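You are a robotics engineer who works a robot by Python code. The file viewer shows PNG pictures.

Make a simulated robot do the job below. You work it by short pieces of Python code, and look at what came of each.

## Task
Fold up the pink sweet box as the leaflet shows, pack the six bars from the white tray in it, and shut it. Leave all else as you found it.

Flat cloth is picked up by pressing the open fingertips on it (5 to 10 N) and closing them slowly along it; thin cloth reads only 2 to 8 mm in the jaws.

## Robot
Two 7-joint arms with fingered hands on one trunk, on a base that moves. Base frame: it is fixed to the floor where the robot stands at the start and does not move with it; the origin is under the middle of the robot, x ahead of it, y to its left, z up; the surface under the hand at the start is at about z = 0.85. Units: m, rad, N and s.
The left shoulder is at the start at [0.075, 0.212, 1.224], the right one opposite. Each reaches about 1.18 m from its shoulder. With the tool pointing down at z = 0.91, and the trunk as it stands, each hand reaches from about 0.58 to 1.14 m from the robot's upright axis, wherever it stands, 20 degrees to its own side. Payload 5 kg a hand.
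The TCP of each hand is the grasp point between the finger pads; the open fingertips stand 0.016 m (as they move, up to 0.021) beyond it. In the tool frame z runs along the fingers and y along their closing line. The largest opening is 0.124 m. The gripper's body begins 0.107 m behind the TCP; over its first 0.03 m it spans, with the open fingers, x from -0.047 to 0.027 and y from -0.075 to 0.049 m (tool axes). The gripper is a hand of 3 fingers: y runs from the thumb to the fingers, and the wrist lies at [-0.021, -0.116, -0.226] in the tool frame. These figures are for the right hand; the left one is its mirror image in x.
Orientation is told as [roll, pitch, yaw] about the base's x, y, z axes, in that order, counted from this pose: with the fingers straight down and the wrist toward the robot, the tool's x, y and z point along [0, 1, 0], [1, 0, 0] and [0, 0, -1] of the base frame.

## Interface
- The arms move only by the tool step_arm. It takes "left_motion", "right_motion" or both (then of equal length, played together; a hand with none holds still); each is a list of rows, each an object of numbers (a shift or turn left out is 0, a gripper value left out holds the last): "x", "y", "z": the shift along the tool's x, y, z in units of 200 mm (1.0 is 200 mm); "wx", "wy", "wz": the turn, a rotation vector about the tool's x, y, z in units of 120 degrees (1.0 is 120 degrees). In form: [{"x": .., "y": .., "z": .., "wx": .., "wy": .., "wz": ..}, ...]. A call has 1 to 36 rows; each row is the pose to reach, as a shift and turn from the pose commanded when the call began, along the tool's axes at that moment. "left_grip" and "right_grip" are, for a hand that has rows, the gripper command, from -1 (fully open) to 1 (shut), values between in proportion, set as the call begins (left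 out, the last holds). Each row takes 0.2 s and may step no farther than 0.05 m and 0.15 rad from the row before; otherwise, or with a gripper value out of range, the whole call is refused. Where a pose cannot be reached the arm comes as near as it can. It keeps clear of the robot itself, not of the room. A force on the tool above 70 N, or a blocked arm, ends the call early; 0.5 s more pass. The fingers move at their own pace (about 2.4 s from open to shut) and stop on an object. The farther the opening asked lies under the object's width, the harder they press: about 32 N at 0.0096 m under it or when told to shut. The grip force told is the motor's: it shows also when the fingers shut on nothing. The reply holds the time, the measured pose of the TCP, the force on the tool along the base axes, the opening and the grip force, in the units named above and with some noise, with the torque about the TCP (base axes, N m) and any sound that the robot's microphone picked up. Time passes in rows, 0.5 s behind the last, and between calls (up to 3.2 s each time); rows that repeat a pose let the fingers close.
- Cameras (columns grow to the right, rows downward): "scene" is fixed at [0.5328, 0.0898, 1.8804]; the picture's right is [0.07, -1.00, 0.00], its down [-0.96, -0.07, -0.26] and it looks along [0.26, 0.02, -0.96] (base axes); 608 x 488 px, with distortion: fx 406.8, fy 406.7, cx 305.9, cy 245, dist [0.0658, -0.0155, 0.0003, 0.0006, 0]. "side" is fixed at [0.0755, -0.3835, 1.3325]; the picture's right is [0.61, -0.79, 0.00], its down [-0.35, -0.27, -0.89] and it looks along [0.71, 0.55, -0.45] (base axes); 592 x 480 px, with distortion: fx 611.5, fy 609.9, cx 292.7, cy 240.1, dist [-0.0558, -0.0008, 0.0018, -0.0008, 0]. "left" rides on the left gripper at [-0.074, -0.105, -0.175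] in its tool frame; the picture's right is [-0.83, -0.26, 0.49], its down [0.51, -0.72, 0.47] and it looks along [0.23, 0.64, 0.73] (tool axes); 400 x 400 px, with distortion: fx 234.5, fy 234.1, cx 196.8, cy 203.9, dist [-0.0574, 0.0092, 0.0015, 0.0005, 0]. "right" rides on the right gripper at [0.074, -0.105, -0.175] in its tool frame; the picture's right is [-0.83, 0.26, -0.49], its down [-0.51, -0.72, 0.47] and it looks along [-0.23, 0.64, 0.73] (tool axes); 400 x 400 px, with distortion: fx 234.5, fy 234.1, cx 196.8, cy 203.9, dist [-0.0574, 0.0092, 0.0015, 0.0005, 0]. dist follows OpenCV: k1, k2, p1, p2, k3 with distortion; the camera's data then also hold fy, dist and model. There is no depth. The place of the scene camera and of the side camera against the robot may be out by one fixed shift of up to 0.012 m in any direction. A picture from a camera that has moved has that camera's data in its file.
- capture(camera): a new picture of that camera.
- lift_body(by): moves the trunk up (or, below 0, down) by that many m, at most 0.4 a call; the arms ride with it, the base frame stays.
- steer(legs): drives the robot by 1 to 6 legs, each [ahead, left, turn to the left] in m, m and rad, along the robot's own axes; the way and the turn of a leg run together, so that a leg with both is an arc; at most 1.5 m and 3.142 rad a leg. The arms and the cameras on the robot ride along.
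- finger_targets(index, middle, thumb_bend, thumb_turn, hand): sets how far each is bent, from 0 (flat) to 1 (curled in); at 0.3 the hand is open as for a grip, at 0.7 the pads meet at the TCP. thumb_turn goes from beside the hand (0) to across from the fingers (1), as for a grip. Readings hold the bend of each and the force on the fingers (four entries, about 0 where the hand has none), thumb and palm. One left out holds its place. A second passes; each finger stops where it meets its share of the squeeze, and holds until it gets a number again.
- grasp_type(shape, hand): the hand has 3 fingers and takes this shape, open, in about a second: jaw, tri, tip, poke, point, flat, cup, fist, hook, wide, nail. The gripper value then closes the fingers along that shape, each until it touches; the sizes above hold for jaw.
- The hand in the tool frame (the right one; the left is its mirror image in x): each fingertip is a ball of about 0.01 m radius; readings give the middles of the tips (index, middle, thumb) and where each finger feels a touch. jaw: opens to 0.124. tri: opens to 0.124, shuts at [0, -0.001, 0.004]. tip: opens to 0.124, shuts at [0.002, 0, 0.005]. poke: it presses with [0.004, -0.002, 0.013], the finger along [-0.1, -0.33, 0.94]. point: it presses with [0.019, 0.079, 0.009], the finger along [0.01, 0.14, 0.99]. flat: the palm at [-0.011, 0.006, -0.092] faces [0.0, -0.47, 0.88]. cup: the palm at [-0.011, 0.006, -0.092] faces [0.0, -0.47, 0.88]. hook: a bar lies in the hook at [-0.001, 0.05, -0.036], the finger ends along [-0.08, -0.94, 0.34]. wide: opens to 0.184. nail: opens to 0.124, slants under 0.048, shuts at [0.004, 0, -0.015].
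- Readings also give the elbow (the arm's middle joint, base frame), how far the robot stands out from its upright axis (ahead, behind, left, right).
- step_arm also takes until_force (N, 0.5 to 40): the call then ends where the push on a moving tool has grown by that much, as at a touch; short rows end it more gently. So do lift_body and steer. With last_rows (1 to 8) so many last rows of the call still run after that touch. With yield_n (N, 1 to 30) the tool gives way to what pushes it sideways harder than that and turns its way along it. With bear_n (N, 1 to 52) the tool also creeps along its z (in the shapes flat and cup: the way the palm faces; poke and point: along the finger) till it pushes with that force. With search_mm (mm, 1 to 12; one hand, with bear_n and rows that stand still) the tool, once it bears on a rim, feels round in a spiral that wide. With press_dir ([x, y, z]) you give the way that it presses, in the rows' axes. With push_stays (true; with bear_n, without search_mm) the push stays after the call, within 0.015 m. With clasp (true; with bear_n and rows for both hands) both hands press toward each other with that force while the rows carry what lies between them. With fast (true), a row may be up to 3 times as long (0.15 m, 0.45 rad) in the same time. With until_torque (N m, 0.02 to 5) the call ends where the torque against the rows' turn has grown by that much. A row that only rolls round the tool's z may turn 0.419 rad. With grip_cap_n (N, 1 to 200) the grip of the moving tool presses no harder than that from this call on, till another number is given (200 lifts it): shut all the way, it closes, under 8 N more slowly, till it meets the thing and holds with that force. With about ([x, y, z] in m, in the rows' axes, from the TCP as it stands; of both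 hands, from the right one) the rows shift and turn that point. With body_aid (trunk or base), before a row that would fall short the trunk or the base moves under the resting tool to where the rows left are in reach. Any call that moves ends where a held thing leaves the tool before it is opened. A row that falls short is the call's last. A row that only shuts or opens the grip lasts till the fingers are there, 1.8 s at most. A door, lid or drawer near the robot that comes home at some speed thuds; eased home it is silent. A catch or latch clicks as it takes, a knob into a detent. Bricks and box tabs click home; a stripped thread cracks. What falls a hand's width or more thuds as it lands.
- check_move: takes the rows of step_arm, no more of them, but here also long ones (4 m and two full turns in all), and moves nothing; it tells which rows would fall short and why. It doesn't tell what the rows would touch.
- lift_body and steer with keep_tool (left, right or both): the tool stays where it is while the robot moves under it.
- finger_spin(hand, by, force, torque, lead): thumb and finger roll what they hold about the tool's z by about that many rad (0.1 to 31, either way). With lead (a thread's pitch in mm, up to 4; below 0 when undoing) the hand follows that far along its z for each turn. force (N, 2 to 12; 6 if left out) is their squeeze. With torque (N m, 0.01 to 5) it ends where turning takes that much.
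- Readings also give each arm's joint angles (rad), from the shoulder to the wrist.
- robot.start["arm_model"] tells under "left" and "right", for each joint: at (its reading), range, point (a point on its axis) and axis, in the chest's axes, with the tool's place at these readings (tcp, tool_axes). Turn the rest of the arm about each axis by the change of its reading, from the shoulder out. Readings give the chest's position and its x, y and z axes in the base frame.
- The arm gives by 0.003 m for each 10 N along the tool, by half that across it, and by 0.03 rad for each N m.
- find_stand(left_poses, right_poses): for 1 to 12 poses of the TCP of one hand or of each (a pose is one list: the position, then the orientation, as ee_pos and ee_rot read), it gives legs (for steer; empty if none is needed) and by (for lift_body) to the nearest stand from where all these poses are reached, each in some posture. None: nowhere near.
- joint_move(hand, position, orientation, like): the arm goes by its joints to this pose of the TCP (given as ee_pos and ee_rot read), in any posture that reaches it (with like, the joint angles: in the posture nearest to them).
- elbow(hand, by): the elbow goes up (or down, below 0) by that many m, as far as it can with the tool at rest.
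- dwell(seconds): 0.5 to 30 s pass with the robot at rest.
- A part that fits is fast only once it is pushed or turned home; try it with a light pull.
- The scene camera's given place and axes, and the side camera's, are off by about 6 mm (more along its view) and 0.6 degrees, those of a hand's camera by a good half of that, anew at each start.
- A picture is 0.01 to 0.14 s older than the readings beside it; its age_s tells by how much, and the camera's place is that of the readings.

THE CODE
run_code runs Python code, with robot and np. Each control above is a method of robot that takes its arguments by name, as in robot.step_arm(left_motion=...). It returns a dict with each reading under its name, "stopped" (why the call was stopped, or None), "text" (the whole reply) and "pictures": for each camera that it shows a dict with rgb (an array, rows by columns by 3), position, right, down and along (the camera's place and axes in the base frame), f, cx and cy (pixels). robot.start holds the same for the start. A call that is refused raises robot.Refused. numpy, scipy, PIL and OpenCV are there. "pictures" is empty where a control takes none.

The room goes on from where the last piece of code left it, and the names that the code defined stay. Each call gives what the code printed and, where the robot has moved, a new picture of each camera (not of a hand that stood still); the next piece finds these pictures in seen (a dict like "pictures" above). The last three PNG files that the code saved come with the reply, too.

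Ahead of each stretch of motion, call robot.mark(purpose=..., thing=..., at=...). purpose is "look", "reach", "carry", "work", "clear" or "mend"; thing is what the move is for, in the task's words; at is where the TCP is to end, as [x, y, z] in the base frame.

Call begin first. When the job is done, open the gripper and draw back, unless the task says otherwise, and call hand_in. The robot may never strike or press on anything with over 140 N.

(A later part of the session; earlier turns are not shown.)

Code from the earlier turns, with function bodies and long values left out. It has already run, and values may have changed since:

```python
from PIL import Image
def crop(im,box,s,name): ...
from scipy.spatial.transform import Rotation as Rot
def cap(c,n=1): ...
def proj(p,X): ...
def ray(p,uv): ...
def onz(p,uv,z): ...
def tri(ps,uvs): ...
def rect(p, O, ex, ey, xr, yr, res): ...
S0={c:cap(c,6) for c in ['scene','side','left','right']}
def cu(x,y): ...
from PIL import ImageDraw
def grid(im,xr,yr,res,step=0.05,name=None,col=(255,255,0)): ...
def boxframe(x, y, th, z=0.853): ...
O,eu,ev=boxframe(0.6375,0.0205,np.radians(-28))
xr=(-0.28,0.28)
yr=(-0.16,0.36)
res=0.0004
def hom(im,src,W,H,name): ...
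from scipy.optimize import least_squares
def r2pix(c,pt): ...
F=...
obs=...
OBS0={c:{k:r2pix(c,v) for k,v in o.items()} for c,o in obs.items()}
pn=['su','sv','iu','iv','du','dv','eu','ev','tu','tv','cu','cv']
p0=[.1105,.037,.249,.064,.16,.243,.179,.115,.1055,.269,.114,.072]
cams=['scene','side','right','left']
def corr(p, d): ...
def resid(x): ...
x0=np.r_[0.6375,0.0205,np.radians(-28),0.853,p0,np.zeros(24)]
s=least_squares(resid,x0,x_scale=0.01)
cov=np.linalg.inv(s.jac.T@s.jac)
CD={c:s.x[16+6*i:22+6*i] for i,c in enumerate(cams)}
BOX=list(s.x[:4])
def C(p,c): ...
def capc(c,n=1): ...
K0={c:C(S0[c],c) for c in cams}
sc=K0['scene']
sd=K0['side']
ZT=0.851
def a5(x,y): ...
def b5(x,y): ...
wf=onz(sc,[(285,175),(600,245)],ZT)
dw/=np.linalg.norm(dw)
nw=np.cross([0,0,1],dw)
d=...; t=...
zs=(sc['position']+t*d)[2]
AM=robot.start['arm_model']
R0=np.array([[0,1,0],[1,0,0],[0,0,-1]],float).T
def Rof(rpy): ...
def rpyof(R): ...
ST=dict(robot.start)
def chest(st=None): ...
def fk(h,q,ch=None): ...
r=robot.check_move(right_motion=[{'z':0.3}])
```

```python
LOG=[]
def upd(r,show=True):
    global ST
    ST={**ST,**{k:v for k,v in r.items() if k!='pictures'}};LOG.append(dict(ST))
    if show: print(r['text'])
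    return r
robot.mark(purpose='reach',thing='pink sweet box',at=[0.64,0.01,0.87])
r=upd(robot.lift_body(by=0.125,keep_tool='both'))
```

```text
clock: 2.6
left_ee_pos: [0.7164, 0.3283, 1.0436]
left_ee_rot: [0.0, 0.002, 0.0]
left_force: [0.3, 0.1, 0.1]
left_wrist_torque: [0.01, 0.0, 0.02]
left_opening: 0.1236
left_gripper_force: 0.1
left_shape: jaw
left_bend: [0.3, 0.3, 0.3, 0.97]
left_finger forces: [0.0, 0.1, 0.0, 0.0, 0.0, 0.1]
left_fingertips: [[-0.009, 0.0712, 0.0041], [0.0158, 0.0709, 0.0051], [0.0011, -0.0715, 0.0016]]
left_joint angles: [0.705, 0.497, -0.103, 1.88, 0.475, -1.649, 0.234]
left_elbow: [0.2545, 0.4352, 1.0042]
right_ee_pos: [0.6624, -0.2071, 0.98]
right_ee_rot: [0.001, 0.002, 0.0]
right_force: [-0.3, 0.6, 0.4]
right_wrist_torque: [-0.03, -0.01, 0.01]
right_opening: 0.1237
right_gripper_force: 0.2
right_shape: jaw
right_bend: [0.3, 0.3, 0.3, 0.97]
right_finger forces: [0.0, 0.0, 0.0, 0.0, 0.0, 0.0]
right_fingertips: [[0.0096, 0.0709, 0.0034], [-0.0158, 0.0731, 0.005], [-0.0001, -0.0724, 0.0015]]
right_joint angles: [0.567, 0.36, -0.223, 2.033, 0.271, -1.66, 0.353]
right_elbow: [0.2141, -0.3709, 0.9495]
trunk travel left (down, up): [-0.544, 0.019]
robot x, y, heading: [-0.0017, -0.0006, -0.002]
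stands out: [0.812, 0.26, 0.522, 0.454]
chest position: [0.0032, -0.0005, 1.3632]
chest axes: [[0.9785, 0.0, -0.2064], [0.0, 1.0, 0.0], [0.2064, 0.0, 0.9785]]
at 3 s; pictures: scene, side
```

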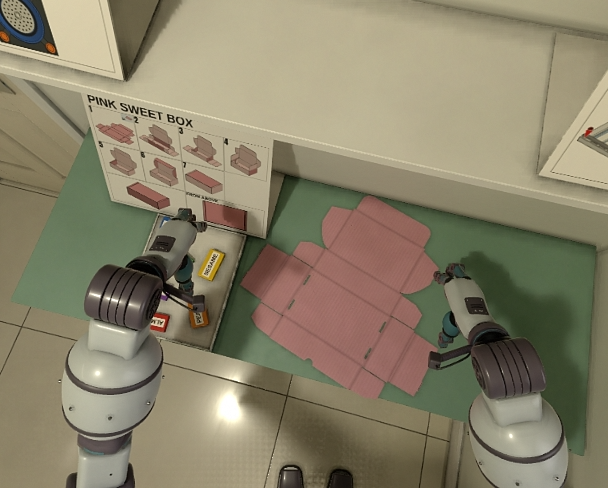

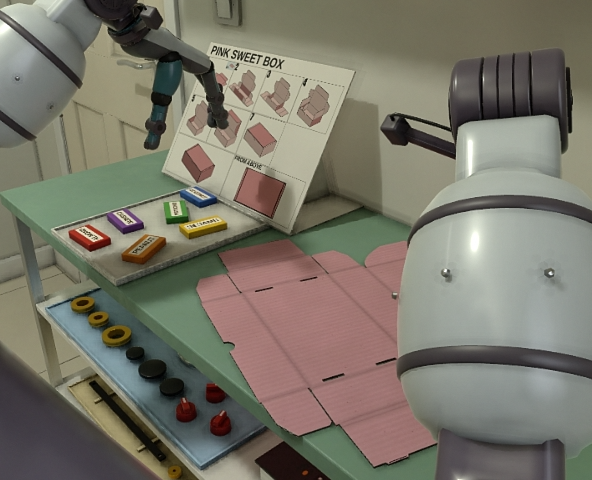

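```python
S1={c:capc(c,4) for c in ['scene','side']}
TH=np.radians(-9.2)
tn=np.array([np.cos(TH),np.sin(TH),0]);tr=np.array([np.sin(TH),-np.cos(TH),0]);EZ=np.array([0,0,1.])
def T(r,n,z): return r*tr+n*tn+z*EZ
def Rz(a): return Rot.from_rotvec([0,0,a]).as_matrix()
def ori(yaw=0,pitch=0,spin=0,tilt=0,th=None):
    # degrees; yaw about vertical (+left), pitch: fingers swing forward, tilt: about the horizontal forward axis (+ fingers swing to left), spin about tool z
    th=TH if th is None else th
    a=np.radians
    return Rz(th+a(yaw))@Rot.from_rotvec([a(tilt),0,0]).as_matrix()@Rot.from_rotvec([0,-a(pitch),0]).as_matrix()@R0@Rz(a(spin))
def ik(h,p,R,q0,ch=None,it=60,wq=0.0):
    m=AM[h];rg=np.array(m['range']);q=np.array(q0,float);mid=rg.mean(1)
    for k in range(it):
        t,Rt,pts,axs=fk(h,q,ch)
        e=np.r_[p-t,0.3*Rot.from_matrix(R@Rt.T).as_rotvec()]
        if np.linalg.norm(e)<2e-4: break
        J=np.r_[np.cross(axs,t-pts).T,0.3*axs.T]
        Wd=np.ones(7)
        for _ in range(3):
            Jw=J*Wd
            dq=Wd*(Jw.T@np.linalg.solve(Jw@Jw.T+1e-4*np.eye(6),e))
            bad=((q+dq<rg[:,0])&(q<rg[:,0]+1e-3))|((q+dq>rg[:,1])&(q>rg[:,1]-1e-3))
            if not bad.any(): break
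            Wd[bad]=0
        dq*=min(1,0.3/np.abs(dq).max())
        q=np.clip(q+dq,rg[:,0],rg[:,1])
    return q,np.linalg.norm(e),pts,np.minimum(q-rg[:,0],rg[:,1]-q)
def chest_at(x,y,hd):
    cp,cR=chest();x0,y0,h0=ST['robot x, y, heading']
    loc=Rz(-h0)@(cp-np.array([x0,y0,0]))
    return Rz(hd)@loc+np.array([x,y,0]),Rz(hd-h0)@cR
bc=(-0.06,0.575)
tests=[('left','hold',T(bc[0]-0.04,bc[1],0.87),ori(-45,10)),
('right','front under',T(bc[0]+0.05,bc[1]-0.12,0.84),ori(20,70)),
('right','front45',T(bc[0]+0.05,bc[1]-0.12,0.84),ori(20,45)),
('right','side',T(bc[0]+0.24,bc[1],0.87),ori(90,20)),
('right','side45',T(bc[0]+0.12,bc[1],0.89),ori(90,45)),
('right','side70',T(bc[0]+0.12,bc[1],0.89),ori(60,70)),
('right','back',T(bc[0]+0.1,bc[1]+0.15,0.87),ori(90,45)),
('right','back2',T(bc[0]+0.1,bc[1]+0.15,0.87),ori(120,45)),
('right','down',T(bc[0],bc[1],0.87),ori(0,0)),
('right','in',T(bc[0]+0.1,bc[1],0.87),ori(90,-15)),
('left','inR',T(bc[0]+0.1,bc[1],0.87),ori(-70,40)),
('left','bar far',np.array([0.83,0.45,0.87]),ori(0,0)),
('left','bar near',np.array([0.6,0.42,0.87]),ori(-60,0))]
for back in [0,0.12,0.2,0.28]:
    b=T(-0.07,-back,0);ch=chest_at(b[0],b[1],TH);print('back',back)
    for h,nm,p,R in tests:
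        q,e,pts,mg=ik(h,p,R,ST[h+'_joint angles'],ch)
        print('  %-12s e=%.3f margin %.2f (j%d) elbow r,n,z %.2f %.2f %.2f wrist %.2f %.2f %.2f'%(nm,e,mg.min(),mg.argmin()+1,pts[3]@tr,pts[3]@tn,pts[3][2],pts[5]@tr,pts[5]@tn,pts[5][2]),np.round(q,1))
```

```text
back 0
  hold         e=0.000 margin 0.47 (j4) elbow r,n,z -0.44 0.13 0.92 wrist -0.22 0.48 1.07 [ 0.4  0.4 -0.4  2.   0.6 -1.2 -0.2]
  front under  e=0.000 margin 0.50 (j2) elbow r,n,z 0.18 -0.19 0.93 wrist 0.10 0.23 0.81 [-0.3  0.1 -0.2  1.9 -0.3  0.5  0.3]
  front45      e=0.000 margin 0.34 (j4) elbow r,n,z 0.26 -0.17 0.94 wrist 0.09 0.24 0.92 [-0.3  0.3 -0.3  2.2 -0.2 -0.2  0.3]
  side         e=0.000 margin 0.51 (j6) elbow r,n,z 0.43 0.16 1.00 wrist 0.37 0.60 1.04 [ 0.5  0.7 -0.2  1.6  1.7 -1.5 -1.3]
  side45       e=0.000 margin 0.60 (j6) elbow r,n,z 0.36 0.16 0.95 wrist 0.30 0.60 0.97 [ 0.4  0.5 -0.2  1.5  1.9 -1.4 -1.4]
  side70       e=0.000 margin 0.89 (j4) elbow r,n,z 0.52 0.17 1.09 wrist 0.29 0.47 0.86 [ 0.7  1.  -1.2  1.6  0.5  0.9  0.4]
  back         e=0.000 margin 0.50 (j6) elbow r,n,z 0.29 0.31 1.00 wrist 0.28 0.75 0.95 [ 0.8  0.3 -0.3  1.   1.9 -1.5 -1.6]
  back2        e=0.017 margin 0.00 (j4) elbow r,n,z 0.22 0.44 1.13 wrist 0.24 0.85 0.96 [ 1.3  0.1 -0.7  0.   1.9 -2.  -2.2]
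  down         e=0.000 margin 0.43 (j6) elbow r,n,z 0.20 0.14 0.90 wrist -0.04 0.46 1.10 [ 0.4  0.2 -0.5  2.1 -0.1 -1.6  0.6]
  in           e=0.000 margin 0.36 (j6) elbow r,n,z 0.35 0.26 1.00 wrist 0.09 0.60 1.12 [ 0.7  0.5 -0.6  1.8  1.  -1.7 -0.8]
  inR          e=0.000 margin 0.73 (j4) elbow r,n,z -0.42 0.14 0.92 wrist -0.19 0.52 0.97 [ 0.4  0.3 -0.6  1.8  1.4 -0.7 -1. ]
  bar far      e=0.000 margin 0.80 (j6) elbow r,n,z -0.55 0.20 1.00 wrist -0.60 0.63 1.10 [ 0.6  0.6  0.   1.5  0.6 -1.2 -0.1]
  bar near     e=0.000 margin 0.59 (j6) elbow r,n,z -0.63 0.05 1.03 wrist -0.62 0.49 1.10 [ 0.2  0.8  0.1  1.8  1.3 -1.4 -1. ]
back 0.12
  hold         e=0.000 margin 0.71 (j2) elbow r,n,z -0.41 0.10 0.94 wrist -0.22 0.48 1.07 [ 0.6  0.3 -0.4  1.7  0.7 -1.1 -0.3]
  front under  e=0.000 margin 0.53 (j2) elbow r,n,z 0.19 -0.20 0.89 wrist 0.10 0.23 0.81 [-0.1  0.1 -0.2  1.8 -0.2  0.4  0.3]
  front45      e=0.000 margin 0.50 (j4) elbow r,n,z 0.27 -0.17 0.90 wrist 0.09 0.24 0.92 [-0.   0.3 -0.3  2.  -0.1 -0.3  0.3]
  side         e=0.000 margin 0.44 (j6) elbow r,n,z 0.38 0.15 1.02 wrist 0.37 0.60 1.04 [ 0.8  0.5 -0.3  1.2  1.6 -1.6 -1.4]
  side45       e=0.000 margin 0.50 (j6) elbow r,n,z 0.32 0.15 0.99 wrist 0.30 0.60 0.97 [ 0.7  0.4 -0.3  1.2  1.9 -1.5 -1.5]
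  side70       e=0.000 margin 0.64 (j5) elbow r,n,z 0.27 0.03 0.91 wrist 0.29 0.47 0.86 [ 0.4  0.3 -0.1  1.3  2.2 -1.1 -1.8]
  back         e=0.027 margin 0.00 (j4) elbow r,n,z 0.23 0.31 1.12 wrist 0.28 0.72 0.96 [ 1.3  0.2 -0.3  0.   1.8 -1.7 -2. ]
  back2        e=0.113 margin 0.01 (j6) elbow r,n,z 0.20 0.35 1.20 wrist 0.26 0.75 1.02 [ 1.2  0.2 -0.4  0.4  1.6 -2.  -1.9]
  down         e=0.000 margin 0.52 (j2) elbow r,n,z 0.18 0.11 0.93 wrist -0.04 0.46 1.10 [ 0.6  0.1 -0.5  1.8 -0.  -1.5  0.5]
  in           e=0.000 margin 0.39 (j6) elbow r,n,z 0.30 0.22 1.03 wrist 0.09 0.60 1.12 [ 0.9  0.4 -0.6  1.5  1.  -1.6 -1. ]
  inR          e=0.000 margin 0.63 (j2) elbow r,n,z -0.37 0.11 0.94 wrist -0.19 0.52 0.97 [ 0.6  0.2 -0.5  1.5  1.5 -0.8 -1.2]
  bar far      e=0.000 margin 0.90 (j2) elbow r,n,z -0.51 0.20 1.06 wrist -0.60 0.63 1.10 [ 0.9  0.5 -0.1  1.   0.6 -1.1 -0.2]
  bar near     e=0.000 margin 0.56 (j6) elbow r,n,z -0.60 0.05 1.03 wrist -0.62 0.49 1.10 [ 0.5  0.7 -0.1  1.5  1.3 -1.4 -1. ]
back 0.2
  hold         e=0.000 margin 0.67 (j2) elbow r,n,z -0.39 0.08 0.97 wrist -0.22 0.48 1.07 [ 0.7  0.3 -0.5  1.5  0.7 -1.1 -0.4]
  front under  e=0.000 margin 0.54 (j2) elbow r,n,z 0.20 -0.20 0.88 wrist 0.10 0.23 0.81 [ 0.1  0.1 -0.2  1.6 -0.2  0.4  0.3]
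  front45      e=0.000 margin 0.64 (j4) elbow r,n,z 0.26 -0.17 0.90 wrist 0.09 0.24 0.92 [ 0.1  0.3 -0.4  1.9 -0.  -0.3  0.2]
  side         e=0.000 margin 0.41 (j6) elbow r,n,z 0.33 0.16 1.07 wrist 0.37 0.60 1.04 [ 1.   0.4 -0.4  0.9  1.6 -1.6 -1.6]
  side45       e=0.000 margin 0.42 (j6) elbow r,n,z 0.28 0.16 1.04 wrist 0.30 0.60 0.97 [ 0.9  0.3 -0.3  0.8  1.8 -1.6 -1.7]
  side70       e=0.000 margin 0.65 (j5) elbow r,n,z 0.26 0.03 0.94 wrist 0.29 0.47 0.86 [ 0.6  0.3 -0.1  1.1  2.2 -1.2 -1.8]
  back         e=0.092 margin 0.34 (j4) elbow r,n,z 0.20 0.27 1.18 wrist 0.27 0.66 0.99 [ 1.2  0.2 -0.3  0.4  1.7 -1.6 -1.8]
  back2        e=0.186 margin 0.01 (j6) elbow r,n,z 0.20 0.28 1.22 wrist 0.28 0.68 1.05 [ 1.3  0.2 -0.4  0.3  1.6 -2.  -1.9]
  down         e=0.000 margin 0.48 (j2) elbow r,n,z 0.16 0.09 0.96 wrist -0.04 0.46 1.10 [ 0.7  0.1 -0.5  1.5  0.  -1.4  0.5]
  in           e=0.000 margin 0.43 (j6) elbow r,n,z 0.26 0.19 1.07 wrist 0.09 0.60 1.12 [ 1.   0.3 -0.7  1.2  1.  -1.6 -1.1]
  inR          e=0.000 margin 0.55 (j2) elbow r,n,z -0.34 0.10 0.97 wrist -0.19 0.52 0.97 [ 0.8  0.1 -0.5  1.2  1.6 -0.9 -1.3]
  bar far      e=0.000 margin 0.50 (j4) elbow r,n,z -0.47 0.21 1.14 wrist -0.60 0.63 1.10 [ 1.2  0.4 -0.2  0.5  0.6 -0.9 -0.3]
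  bar near     e=0.000 margin 0.56 (j6) elbow r,n,z -0.57 0.05 1.05 wrist -0.62 0.49 1.10 [ 0.7  0.7 -0.2  1.2  1.2 -1.5 -1.1]
back 0.28
  hold         e=0.000 margin 0.61 (j2) elbow r,n,z -0.36 0.07 1.01 wrist -0.22 0.48 1.07 [ 0.9  0.2 -0.5  1.2  0.8 -1.  -0.5]
  front under  e=0.000 margin 0.54 (j2) elbow r,n,z 0.20 -0.20 0.89 wrist 0.10 0.23 0.81 [ 0.3  0.1 -0.3  1.5 -0.1  0.4  0.3]
  front45      e=0.000 margin 0.67 (j2) elbow r,n,z 0.26 -0.18 0.90 wrist 0.09 0.24 0.92 [ 0.3  0.3 -0.4  1.7  0.1 -0.3  0.2]
  side         e=0.014 margin 0.30 (j4) elbow r,n,z 0.25 0.19 1.22 wrist 0.36 0.58 1.05 [ 1.3  0.3 -0.4  0.3  1.5 -1.6 -1.8]
  side45       e=0.030 margin 0.00 (j4) elbow r,n,z 0.24 0.16 1.13 wrist 0.30 0.57 0.98 [ 1.3  0.2 -0.3  0.   1.8 -1.7 -2. ]
  side70       e=0.000 margin 0.61 (j2) elbow r,n,z 0.24 0.05 1.00 wrist 0.29 0.47 0.86 [ 0.8  0.2 -0.1  0.7  2.2 -1.3 -1.9]
  back         e=0.162 margin 0.30 (j4) elbow r,n,z 0.20 0.20 1.21 wrist 0.26 0.59 1.02 [ 1.2  0.2 -0.2  0.3  1.7 -1.6 -1.8]
  back2        e=0.239 margin 0.10 (j4) elbow r,n,z 0.22 0.17 1.15 wrist 0.26 0.60 1.07 [ 1.4  0.2 -0.3  0.1  1.6 -1.9 -2. ]
  down         e=0.000 margin 0.44 (j2) elbow r,n,z 0.14 0.07 1.00 wrist -0.04 0.46 1.10 [ 0.9  0.  -0.5  1.3  0.  -1.3  0.5]
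  in           e=0.000 margin 0.52 (j6) elbow r,n,z 0.20 0.17 1.14 wrist 0.09 0.60 1.12 [ 1.2  0.2 -0.7  0.7  1.  -1.5 -1.3]
  inR          e=0.000 margin 0.45 (j2) elbow r,n,z -0.29 0.09 1.02 wrist -0.19 0.52 0.97 [ 0.9  0.  -0.4  0.8  1.6 -1.  -1.5]
  bar far      e=0.068 margin 0.05 (j4) elbow r,n,z -0.45 0.16 1.18 wrist -0.55 0.58 1.10 [ 1.4  0.3 -0.4  0.1  0.8 -0.7 -0.4]
  bar near     e=0.000 margin 0.58 (j6) elbow r,n,z -0.53 0.05 1.09 wrist -0.62 0.49 1.10 [ 1.   0.6 -0.2  0.9  1.2 -1.4 -1.2]
at 3 s; pictures: none, as the robot has not moved
```

```python
def pose(h,st=None):
    st=st or ST
    return np.array(st[h+'_ee_pos']),Rof(st[h+'_ee_rot'])
p,R=pose('left')
xr2=(-0.2,0.12);yr2=(-0.04,0.30)
im=rect(S1['side'],p,R[:,1],-R[:,2],xr2,yr2,0.0003)
I=grid(im,xr2,yr2,0.0003,step=0.02,name='a.png')
for h in ['left','right']:
    p,R=pose(h);print(h,proj(S1['side'],p+np.array(ST[h+'_fingertips'])@R.T),proj(S1['scene'],p+np.array(ST[h+'_fingertips'])@R.T))
def marks(pic,box,s,name,pts=None,segs=None,gain=1.0):
    I=Image.fromarray(np.clip(pic['rgb']*gain,0,255).astype(np.uint8)).crop(box);I=I.resize((int(I.width*s),int(I.height*s)),Image.LANCZOS)
    d=ImageDraw.Draw(I,'RGBA')
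    f=lambda X:(proj(pic,X)+.5-np.array(box[:2]))*s
    if pts is not None:
        for X in np.atleast_2d(pts):
            z=(X-pic['position'])@pic['along']
            if z<0.02: continue
            u=f(X)[0];rr=0.01*pic['f']/z*s
            d.ellipse([u[0]-rr,u[1]-rr,u[0]+rr,u[1]+rr],outline=(255,255,0,200))
    if segs is not None:
        for L in segs:
            L=np.array(L);LL=np.concatenate([np.linspace(L[i],L[i+1],6) for i in range(len(L)-1)])
            D=LL-pic['position'];z=D@pic['along']
            ok=(z>0.02)&(z/np.linalg.norm(D,axis=1)>0.55)
            U=f(LL)
            for i in range(len(LL)-1):
                if ok[i] and ok[i+1]: d.line([tuple(U[i]),tuple(U[i+1])],fill=(0,255,255,150))
    if name: I.save(name)
    return I
def tips(h,st=None):
    st=st or ST;p,R=pose(h,st);return p+np.array(st[h+'_fingertips'])@R.T
marks(S1['side'],(100,0,280,170),6,'b.png',tips('left'),gain=1.4)
marks(S1['scene'],(400,240,560,420),6,'c.png',tips('right'),gain=1.4)
```

```text
left [[221.8998 124.6385]
 [211.1955 122.7331]
 [151.2092 142.7521]] [[203.3497 227.09  ]
 [191.8931 226.4653]
 [187.7973 292.4464]]
right [[507.4283 262.5995]
 [528.7991 269.5631]
 [465.7307 317.4566]] [[435.5915 276.4855]
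 [446.8721 276.5919]
 [441.3268 342.7498]]
at 3 s; pictures: a.png, b.png, c.png
```

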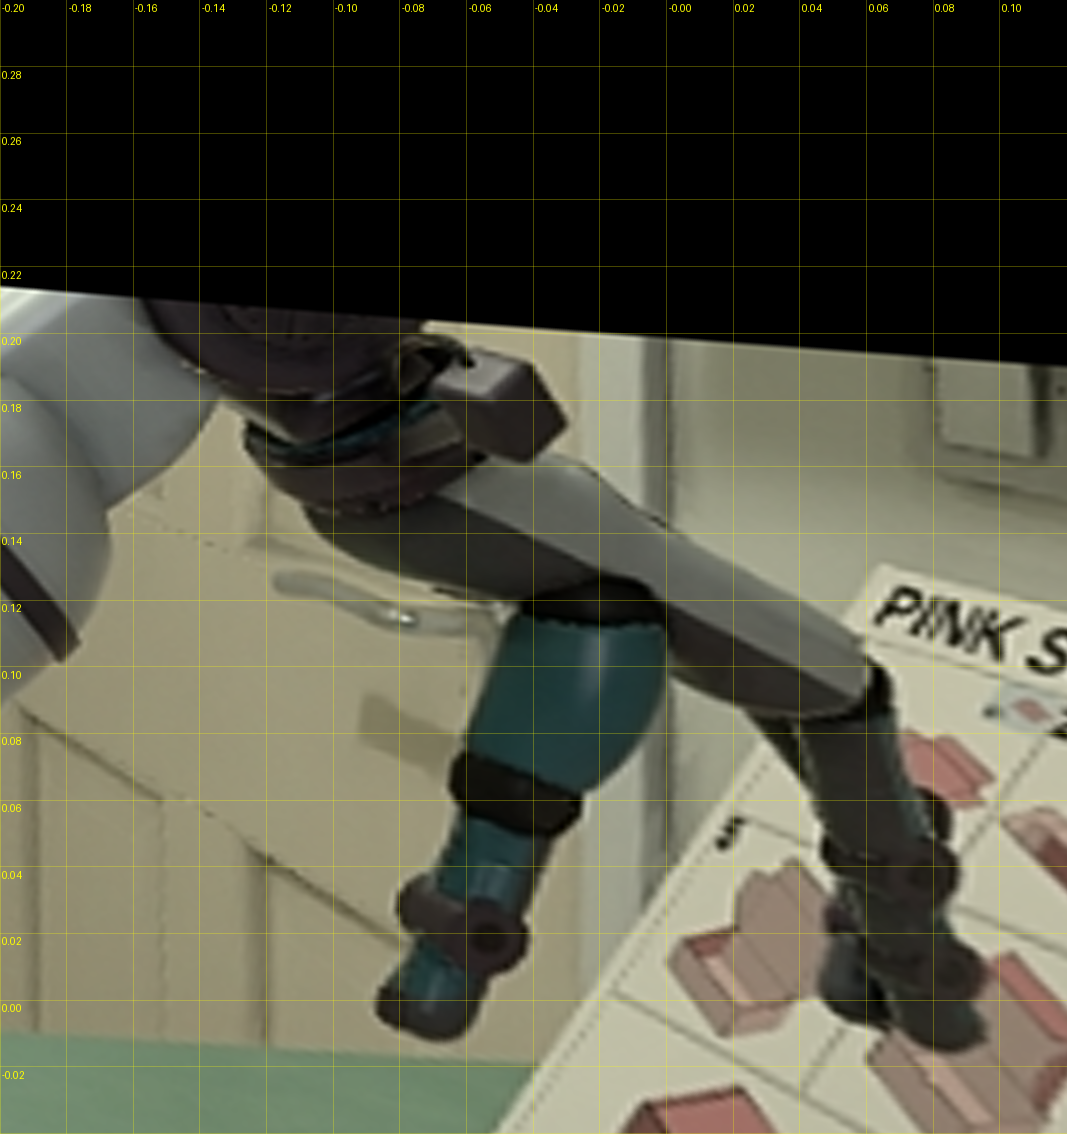

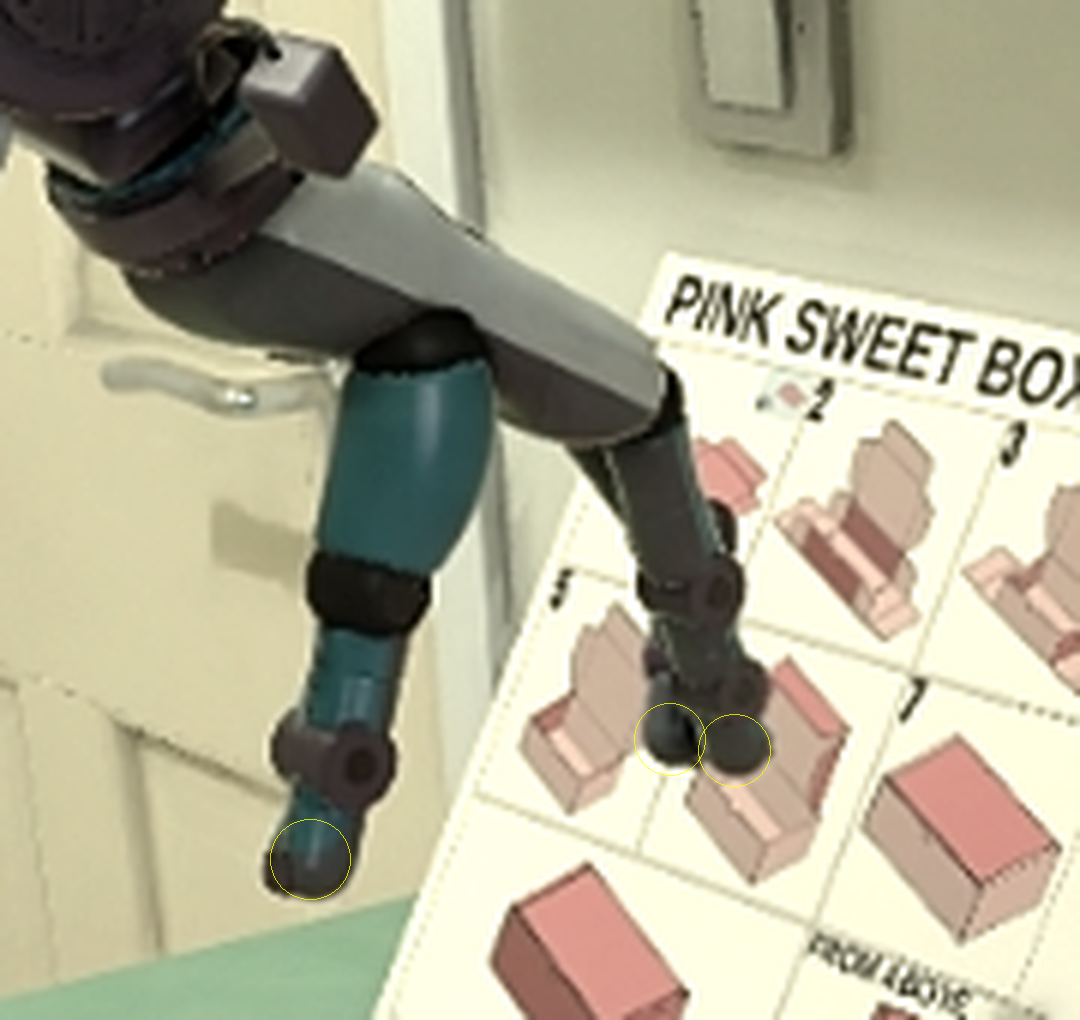

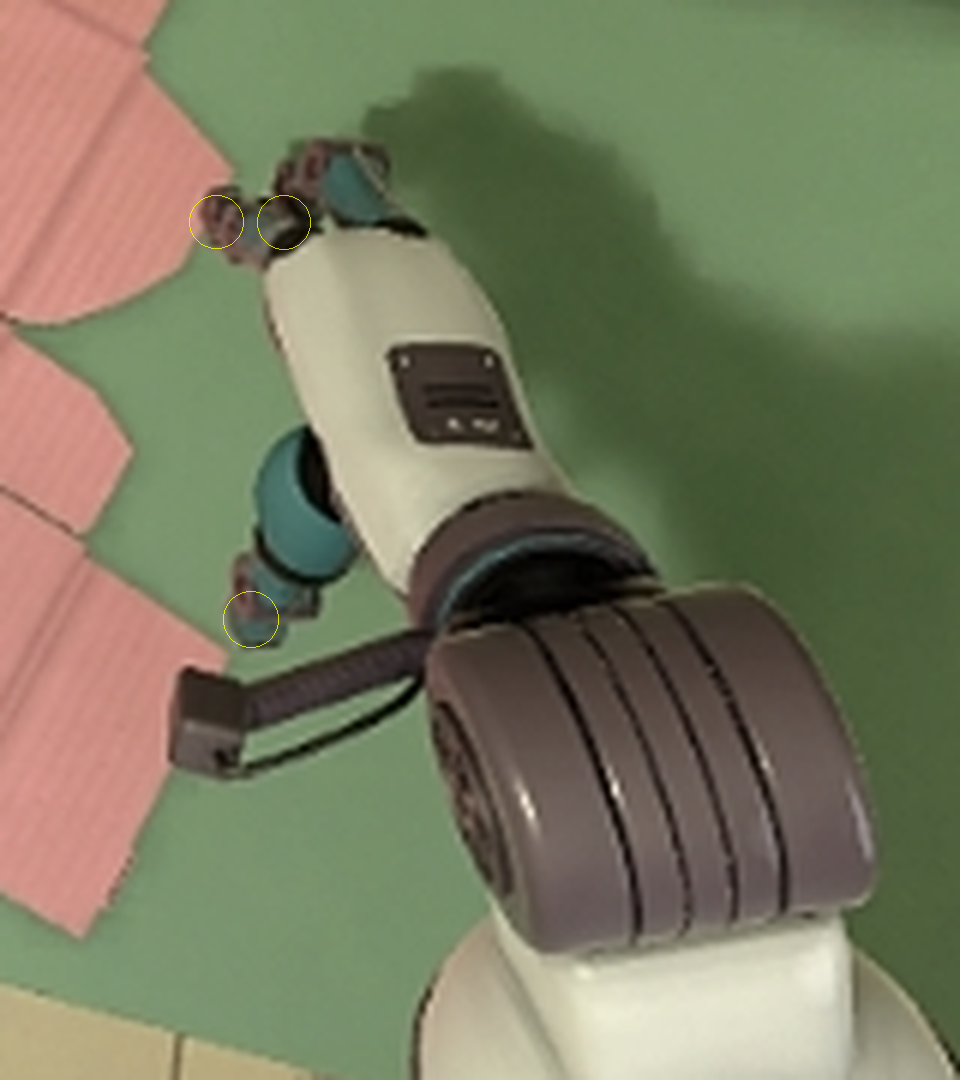

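```python
print('right wall foot r',onz(sc,[(463,425),(458,480)],0.08)@tr, onz(sc,[(449,425),(446,480)],0.0)@tr)
from scipy.spatial.transform import Slerp
from scipy.interpolate import PchipInterpolator
# ---------- box model
A_,B_,H_=0.117,0.0697,0.0632
def panels_flat():
    Pn={}
    Pn['base']=(None,None,[(-A_,-B_),(A_,-B_),(A_,B_),(-A_,B_)])
    Pn['front']=('base',((0,-B_),(-1,0)),[(-.114,-B_),(.114,-B_),(.114,-.133),(.011,-.133),(.008,-.125),(0,-.122),(-.008,-.125),(-.011,-.133),(-.114,-.133)])
    Pn['back']=('base',((0,B_),(1,0)),[(-.114,B_),(.114,B_),(.114,.1325),(-.114,.1325)])
    Pn['lid']=('back',((0,.1325),(1,0)),[(-.1053,.1325),(.1053,.1325),(.1053,.2683),(-.1053,.2683)])
    Pn['tuck']=('lid',((0,.2683),(1,0)),[(-.101,.2683),(.101,.2683),(.101,.307),(.095,.321),(.081,.3265),(-.081,.3265),(-.095,.321),(-.101,.307)])
    for s,n in [(1,'R'),(-1,'L')]:
        m=lambda L:[(s*a,b) for a,b in L]
        Pn['dust'+n]=('lid',((s*.1053,0),(0,-s)),m([(.1053,.136),(.116,.138),(.13,.149),(.147,.171),(.1596,.194),(.1596,.2425),(.1053,.2615)]))
        Pn['earB'+n]=('back',((s*.114,0),(0,-s)),m([(.114,.0725),(.175,.0725),(.1784,.076),(.1784,.1147),(.154,.128),(.114,.1305)]))
        Pn['earF'+n]=('front',((s*.114,0),(0,-s)),m([(.114,-.0725),(.175,-.0725),(.1784,-.076),(.1784,-.1147),(.154,-.128),(.114,-.1305)]))
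        Pn['side'+n]=('base',((s*A_,0),(0,-s)),m([(A_,-.0707),(.1805,-.0707),(.1805,.0707),(A_,.0707)]))
        Pn['spine'+n]=('side'+n,((s*.1805,0),(0,-s)),m([(.1805,-.0665),(.187,-.0665),(.187,.0665),(.1805,.0665)]))
        Pn['inner'+n]=('spine'+n,((s*.187,0),(0,-s)),m([(.187,-.0665),(.248,-.0633),(.248,.0633),(.187,.0665)]))
    return Pn
PN=panels_flat()
ANG={k:0.0 for k in PN if k!='base'}
def boxT(box=None):
    b=BOX if box is None else box
    Ob,e1,e2=boxframe(*b[:4]);Rb=np.stack([e1,e2,EZ],1)
    if len(b)>4: Rb=Rb@Rot.from_rotvec([b[4],b[5],0]).as_matrix()
    return Ob,Rb
def Bp(u,v,w=0,box=None):
    Ob,Rb=boxT(box);return Ob+Rb@np.array([u,v,w])
def toB(X,box=None):
    Ob,Rb=boxT(box);return (np.array(X)-Ob)@Rb
def frames(ang=None,box=None):
    a={**ANG,**(ang or {})};Ob,Rb=boxT(box);Fr={'base':(Rb,Ob)}
    for k,(par,hg,poly) in PN.items():
        if par is None: continue
        Rp,tp=Fr[par];p=np.r_[hg[0],-0.001];Ri=Rot.from_rotvec(np.r_[hg[1],0]*np.radians(a[k])).as_matrix()
        Fr[k]=(Rp@Ri,Rp@(p-Ri@p)+tp)
    return Fr
def PP(k,u,v,w=0,ang=None,box=None):
    Rk,tk=frames(ang,box)[k];return Rk@np.array([u,v,w])+tk
def outline(ang=None,box=None):
    Fr=frames(ang,box);out=[]
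    for k,(par,hg,poly) in PN.items():
        X=np.c_[np.array(poly+poly[:1]),np.zeros(len(poly)+1)];out.append(X@Fr[k][0].T+Fr[k][1])
    return out
# ---------- hand model (spheres, tool frame)
def handspheres(h,ft=None):
    sx=1 if h=='right' else -1
    ft=np.array(ST[h+'_fingertips'] if ft is None else ft,float).copy();ft[:,0]*=sx
    S=[]
    def capsule(nm,a,b,ra,rb,n=5):
        for t in np.linspace(0,1,n): S.append((nm,np.array(a)*(1-t)+np.array(b)*t,ra*(1-t)+rb*t))
    def chain(nm,k,tip,Ltot,bulge,r0,r1):
        k=np.array(k);d=tip-k;L=np.linalg.norm(d);hh=np.sqrt(max((Ltot/2)**2-(L/2)**2,0))*0.9
        nrm=np.array([0,d[2],-d[1]])*bulge;nrm/=np.linalg.norm(nrm)
        m=k+d/2+nrm*hh
        capsule(nm,k,m,r0,r1,5);capsule(nm,m,tip,r1,0.010,6)
    chain('index',(0.013,0.050,-0.088),ft[0],0.097,1,0.012,0.011)
    chain('middle',(-0.015,0.052,-0.092),ft[1],0.103,1,0.012,0.011)
    chain('thumb',(0.008,-0.022,-0.11),ft[2],0.123,-1,0.022,0.016)
    for x in (-0.018,0.008):
        capsule('palm',(x-0.008,-0.06,-0.145),(x+0.003,0.042,-0.097),0.024,0.015,6)
    S.append(('flange',np.array([-0.021,-0.08,-0.175]),0.042))
    for x in (-0.04,0): S.append(('wrist',np.array([x,-0.116,-0.226]),0.052))
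    capsule('cam',(0.02,-0.09,-0.18),(0.078,-0.112,-0.184),0.01,0.02,3)
    nm=[s[0] for s in S];Cc=np.array([s[1] for s in S]);Cc[:,0]*=sx
    return nm,Cc,np.array([s[2] for s in S])
def polydist(X,poly):
    # X: n x 3 in panel frame
    P2=np.array(poly);d=np.full(len(X),9.);ins=np.zeros(len(X),bool)
    for i in range(len(P2)):
        a=P2[i];b=P2[(i+1)%len(P2)];t=np.clip(((X[:,:2]-a)@(b-a))/((b-a)@(b-a)),0,1)
        d=np.minimum(d,np.linalg.norm(X[:,:2]-a-t[:,None]*(b-a),axis=1))
        if a[1]!=b[1]: ins^=((a[1]>X[:,1])!=(b[1]>X[:,1]))&(X[:,0]<(b[0]-a[0])*(X[:,1]-a[1])/(b[1]-a[1])+a[0])
    d[ins]=0
    return np.hypot(d,X[:,2]+0.001)-0.001
def envdist(X):
    n=X@tn;r=X@tr;z=X[:,2]
    tab=np.hypot(np.maximum(0.4747-n,0),np.maximum(np.maximum(z-ZT,ZT-0.03-z),0))
    tab=np.where((n>0.4747)&(z<ZT),z-ZT,tab)
    # leaflet
    dl=np.hypot(np.maximum(r+0.333,0),np.maximum(-((n-0.782)*0.866-(z-ZT)*0.5),0));dl=np.where(z>1.16,9,dl)
    tray=np.sqrt(np.maximum(r+0.387,0)**2+np.maximum(z-ZT-0.022,0)**2+np.maximum(0.47-n,0)**2)
    return {'table':tab,'wall':0.9705-n,'rwall':0.49-r,'leaflet':dl,'tray':tray}
def clear(h,p,R,ang=None,box=None,ft=None,thr=0.012,other=None):
    nm,Cc,rr=handspheres(h,ft);X=p+Cc@R.T;out={}
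    Fr=frames(ang,box);D=envdist(X)
    for k in PN: D[k]=polydist((X-Fr[k][1])@Fr[k][0],PN[k][2])
    if other is not None:
        h2='left' if h=='right' else 'right';n2,C2,r2=handspheres(h2,other[2] if len(other)>2 else None);X2=other[0]+C2@other[1].T
        D['HAND']=(np.linalg.norm(X[:,None]-X2[None],axis=2)-r2[None]).min(1)-0.015
    for k,d in D.items():
        d=d-rr
        for i in np.where(d<thr)[0]:
            key=nm[i]+'-'+k;out[key]=min(out.get(key,99),round(d[i]*1000,1))
    return {k:float(v) for k,v in out.items()}
# ---------- motion
CMD={h:pose(h) for h in ['left','right']}
def sync(h): CMD[h]=pose(h)
def sample(start,wps,v=0.035,w=0.12,n=None,ease=True):
    Ps=[start[0]]+[np.array(a[0]) for a in wps];Rs=Rot.from_matrix([start[1]]+[a[1] for a in wps])
    seg=[max(np.linalg.norm(Ps[i+1]-Ps[i])/(wps[i][2] if len(wps[i])>2 else v),(Rs[i+1]*Rs[i].inv()).magnitude()/w,1e-3) for i in range(len(wps))]
    ts=np.r_[0,np.cumsum(seg)]
    fp=PchipInterpolator(ts,np.array(Ps)) if len(Ps)>2 else (lambda t:np.array([np.interp(t,ts,np.array(Ps)[:,i]) for i in range(3)]).T)
    fr=Slerp(ts,Rs)
    N=n or int(np.ceil(ts[-1]+(1.5 if ease else 0)))
    wv=np.ones(N)
    if ease and N>=4: wv[0]=0.5;wv[-1]=0.35;wv[-2]=0.75
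    t=np.clip(np.cumsum(wv)/wv.sum()*ts[-1],0,ts[-1])
    return list(zip(fp(t),fr(t).as_matrix()))
def rows(h,ps):
    p0,Rr=CMD[h];out=[]
    for p,R in ps:
        d=Rr.T@(p-p0)/0.2;wv=Rot.from_matrix(Rr.T@R).as_rotvec()/np.radians(120)
        out.append(dict(zip(['x','y','z','wx','wy','wz'],[float(a) for a in np.r_[d,wv]])))
    return out
def pad(L,Rr):
    if L and Rr:
        n=max(len(L),len(Rr));L=L+[L[-1]]*(n-len(L));Rr=Rr+[Rr[-1]]*(n-len(Rr))
    return L,Rr
def brief(r):
    print('t',r.get('clock'),'stopped:',r['stopped'])
    known=('clock','left_','right_','trunk','robot x','stands','chest')
    for ln in r['text'].split('\n'):
        if not ln.startswith(known) or 'touch' in ln or 'mean' in ln: print('  *',ln)
    for h in ['left','right']:
        p,R=pose(h);e=ST[h+'_elbow']
        print(' ',h,'tipsB',np.round(toB(tips(h))*1000).astype(int).tolist(),'F',ST[h+'_force'],'ff',ST[h+'_finger forces'],'op',ST[h+'_opening'],'err',np.round((p-CMD[h][0])*1000,1),'elbow rnz %.2f %.2f %.2f'%(e@tr,e@tn,e[2]))
def go(L=None,R=None,lg=None,rg=None,**kw):
    L,R=pad(L,R);a={}
    if L: a['left_motion']=rows('left',L)
    if R: a['right_motion']=rows('right',R)
    if lg is not None: a['left_grip']=lg
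    if rg is not None: a['right_grip']=rg
    r=robot.step_arm(**a,**kw);upd(r,False)
    for h,ps in (('left',L),('right',R)):
        if ps:
            if r['stopped'] or any(k in kw for k in ('bear_n','yield_n')): sync(h)
            else: CMD[h]=ps[-1]
    brief(r);return r
def chk(L=None,R=None):
    L,R=pad(L,R);a={}
    if L: a['left_motion']=rows('left',L)
    if R: a['right_motion']=rows('right',R)
    print(robot.check_move(**a)['text'])
def at_tip(tipB,R,off): return np.array(tipB)-R@np.array(off)
def fl(x): return [float(round(a,4)) for a in x]
I1=marks(S1['scene'],(230,180,460,410),4.5,'a.png',segs=outline())
I2=marks(S1['side'],(180,220,470,480),4,'b.png',segs=outline())
```

```text
right wall foot r [0.5169 0.5211] [0.4911 0.5053]
at 3 s; pictures: a.png, b.png
```

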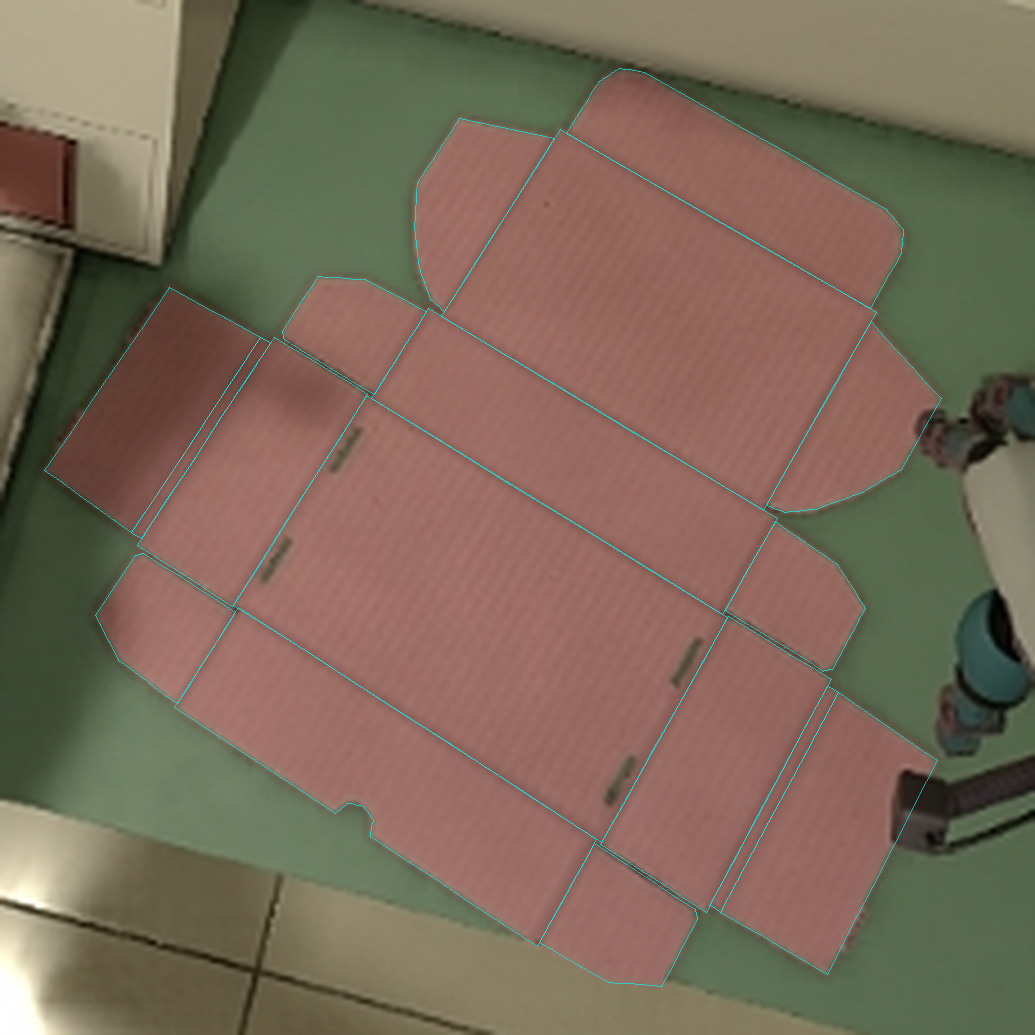

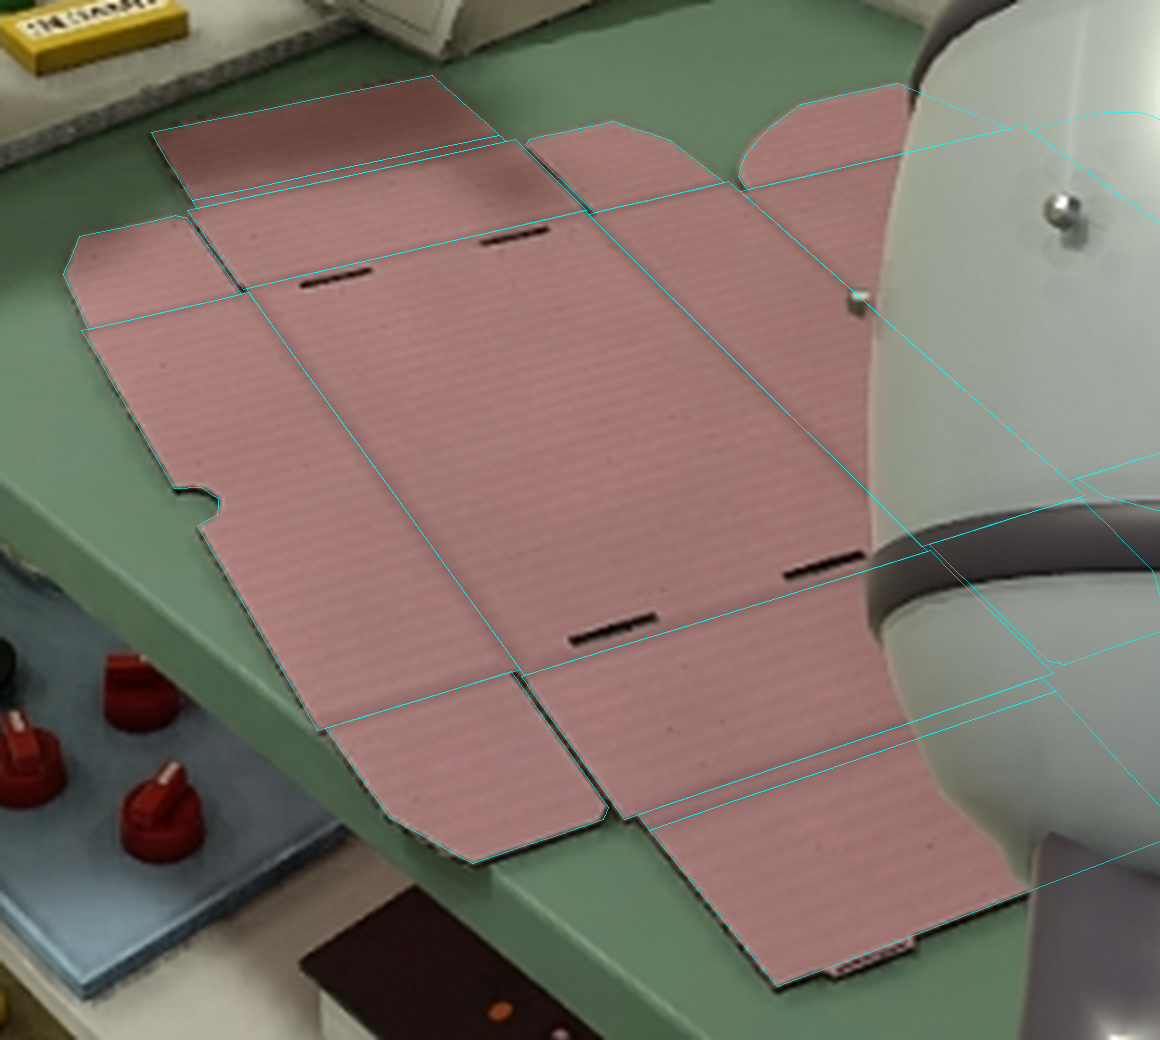

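```python
robot.mark(purpose='reach',thing='pink sweet box',at=[0.64,0.01,0.87])
r=upd(robot.steer(legs=[[-0.018,0.123,-0.158]]))
sync('left');sync('right')
```

```text
clock: 4.5
left_ee_pos: [0.7517, 0.3352, 1.044]
left_ee_rot: [0.003, -0.001, -0.162]
left_force: [-0.4, 0.4, 0.0]
left_wrist_torque: [0.05, -0.03, 0.0]
left_opening: 0.1236
left_gripper_force: 0.1
left_shape: jaw
left_bend: [0.3, 0.3, 0.3, 0.97]
left_finger forces: [0.0, 0.1, 0.0, 0.0, 0.0, 0.0]
left_fingertips: [[-0.009, 0.0712, 0.0041], [0.0158, 0.0709, 0.0051], [0.0011, -0.0715, 0.0016]]
left_joint angles: [0.707, 0.497, -0.103, 1.88, 0.475, -1.651, 0.234]
left_elbow: [0.3149, 0.5182, 1.0036]
right_ee_pos: [0.6131, -0.1861, 0.9806]
right_ee_rot: [0.001, 0.0, -0.162]
right_force: [-0.7, -0.1, -0.2]
right_wrist_torque: [0.02, -0.01, -0.01]
right_opening: 0.1237
right_gripper_force: 0.0
right_shape: jaw
right_bend: [0.3, 0.3, 0.3, 0.97]
right_finger forces: [0.1, 0.1, 0.1, 0.0, 0.0, 0.0]
right_fingertips: [[0.0096, 0.0709, 0.0034], [-0.0158, 0.0731, 0.005], [-0.0001, -0.0724, 0.0015]]
right_joint angles: [0.569, 0.36, -0.223, 2.035, 0.271, -1.662, 0.353]
right_elbow: [0.1447, -0.2759, 0.9512]
trunk travel left (down, up): [-0.542, 0.022]
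robot x, y, heading: [-0.0105, 0.1294, -0.161]
stands out: [0.812, 0.26, 0.521, 0.455]
chest position: [-0.0046, 0.1225, 1.3644]
chest axes: [[0.9661, -0.1555, -0.2062], [0.1592, 0.9873, 0.0011], [0.2034, -0.0339, 0.9785]]
at 5 s; pictures: scene, right, left, side
```

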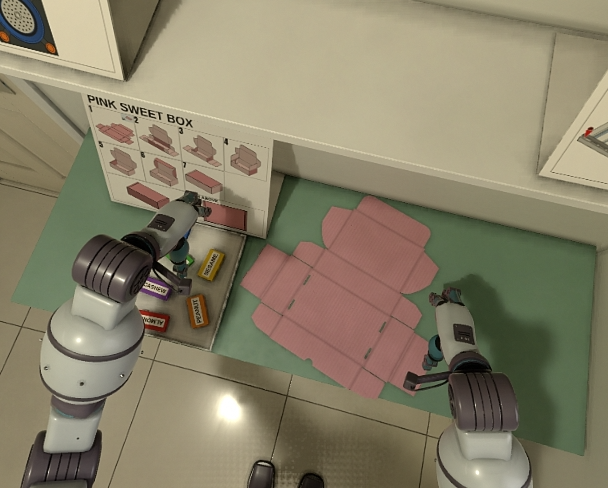

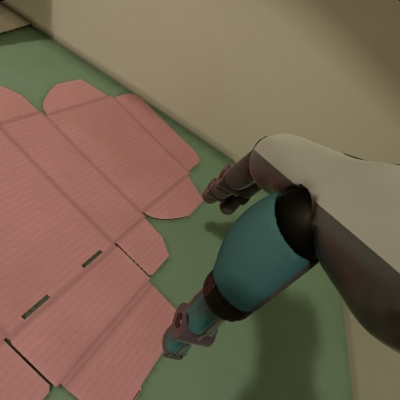

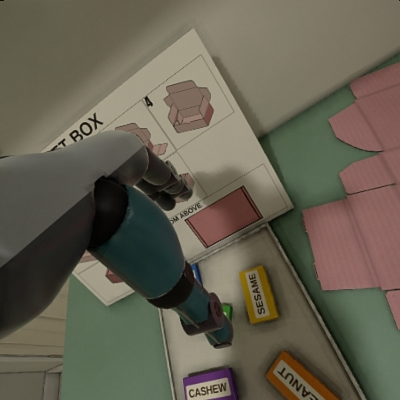

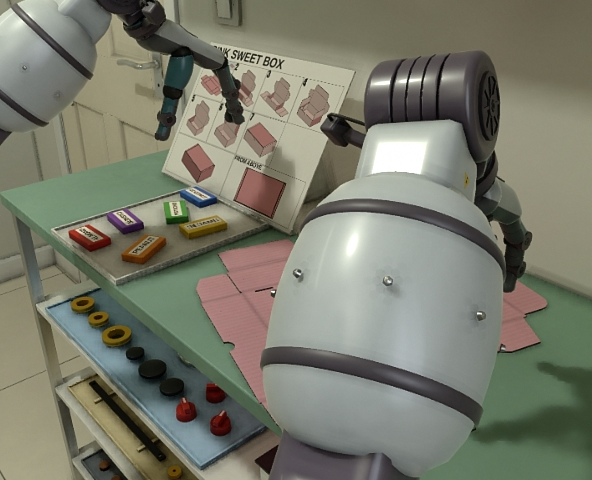

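```python
c=T(-0.065,0.578,0);BOX1=[c[0],c[1],TH,BOX[3]]
def oriB(yaw=0,pitch=0,spin=0,tilt=0,box=None): return ori(yaw,pitch,spin,tilt,th=(BOX if box is None else box)[2])
RL=oriB(-70,0.8);pL=Bp(-0.005,0.015,0.035)
Lp=sample(CMD['left'],[(np.array([0.69,0.14,0.99]),ori(-50,0)),(pL,RL)],v=0.04,w=0.125)
MID={'right':np.array([-0.0158,0.0725,0.005]),'left':np.array([0.0158,0.071,0.005])}
IDX={'right':np.array([0.0094,0.071,0.0036]),'left':np.array([-0.009,0.0712,0.0041])}
def wallpt(th,rad,off,u,box):  # ball centre behind the front wall
    a=np.radians(th);return Bp(u,-B_-rad*np.cos(a)-off*np.sin(a),-0.001+rad*np.sin(a)-off*np.cos(a),box)
RR=oriB(25,50,box=BOX1)
pre=at_tip(Bp(0.05,-0.165,-0.012,BOX1),RR,MID['right'])
Rp=sample(CMD['right'],[(T(0.06,0.42,0.93),ori(15,25)),(pre,RR)],n=len(Lp))
print(len(Lp));chk(Lp,Rp)
for a,b in zip(Lp,Rp): print(clear('left',*a,other=b),clear('right',*b))
print(clear('right',pre,RR,box=BOX1))
for th,pt in [(-15,50),(0,50),(30,46),(60,40),(90,32),(120,25)]:
    R=oriB(25,pt,box=BOX1);p=at_tip(wallpt(th,0.046,0.011,0.05,BOX1),R,MID['right'])
    print(th,clear('right',p,R,ang={'front':max(th,0)},box=BOX1,other=(Bp(-0.005,0.015,0.015,BOX1),oriB(-70,0.8,box=BOX1))))
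```

```text
14
every row is in reach
left fingertips at the last pose, as now bent (base frame): [[0.641, -0.061, 0.886], [0.665, -0.065, 0.885], [0.668, 0.079, 0.886]]
right fingertips at the last pose, as now bent (base frame): [[0.401, -0.027, 0.841], [0.41, -0.05, 0.841], [0.314, -0.061, 0.733]]
{} {}
{} {}
{} {}
{} {}
{} {}
{} {}
{} {}
{} {}
{} {}
{} {}
{} {}
{} {}
{} {}
{} {}
{}
-15 {'index-table': 10.8, 'middle-table': -2.4, 'index-front': -0.2, 'middle-front': -9.9}
0 {'middle-table': 2.1, 'index-front': -5.8, 'middle-front': -8.3}
30 {'middle-table': 8.9, 'index-front': 3.8, 'middle-front': -7.0}
60 {'index-front': 11.0, 'middle-front': -0.6}
90 {'middle-front': -0.5}
120 {'index-front': 11.4, 'middle-front': -0.3}
at 5 s; pictures: scene, side
```

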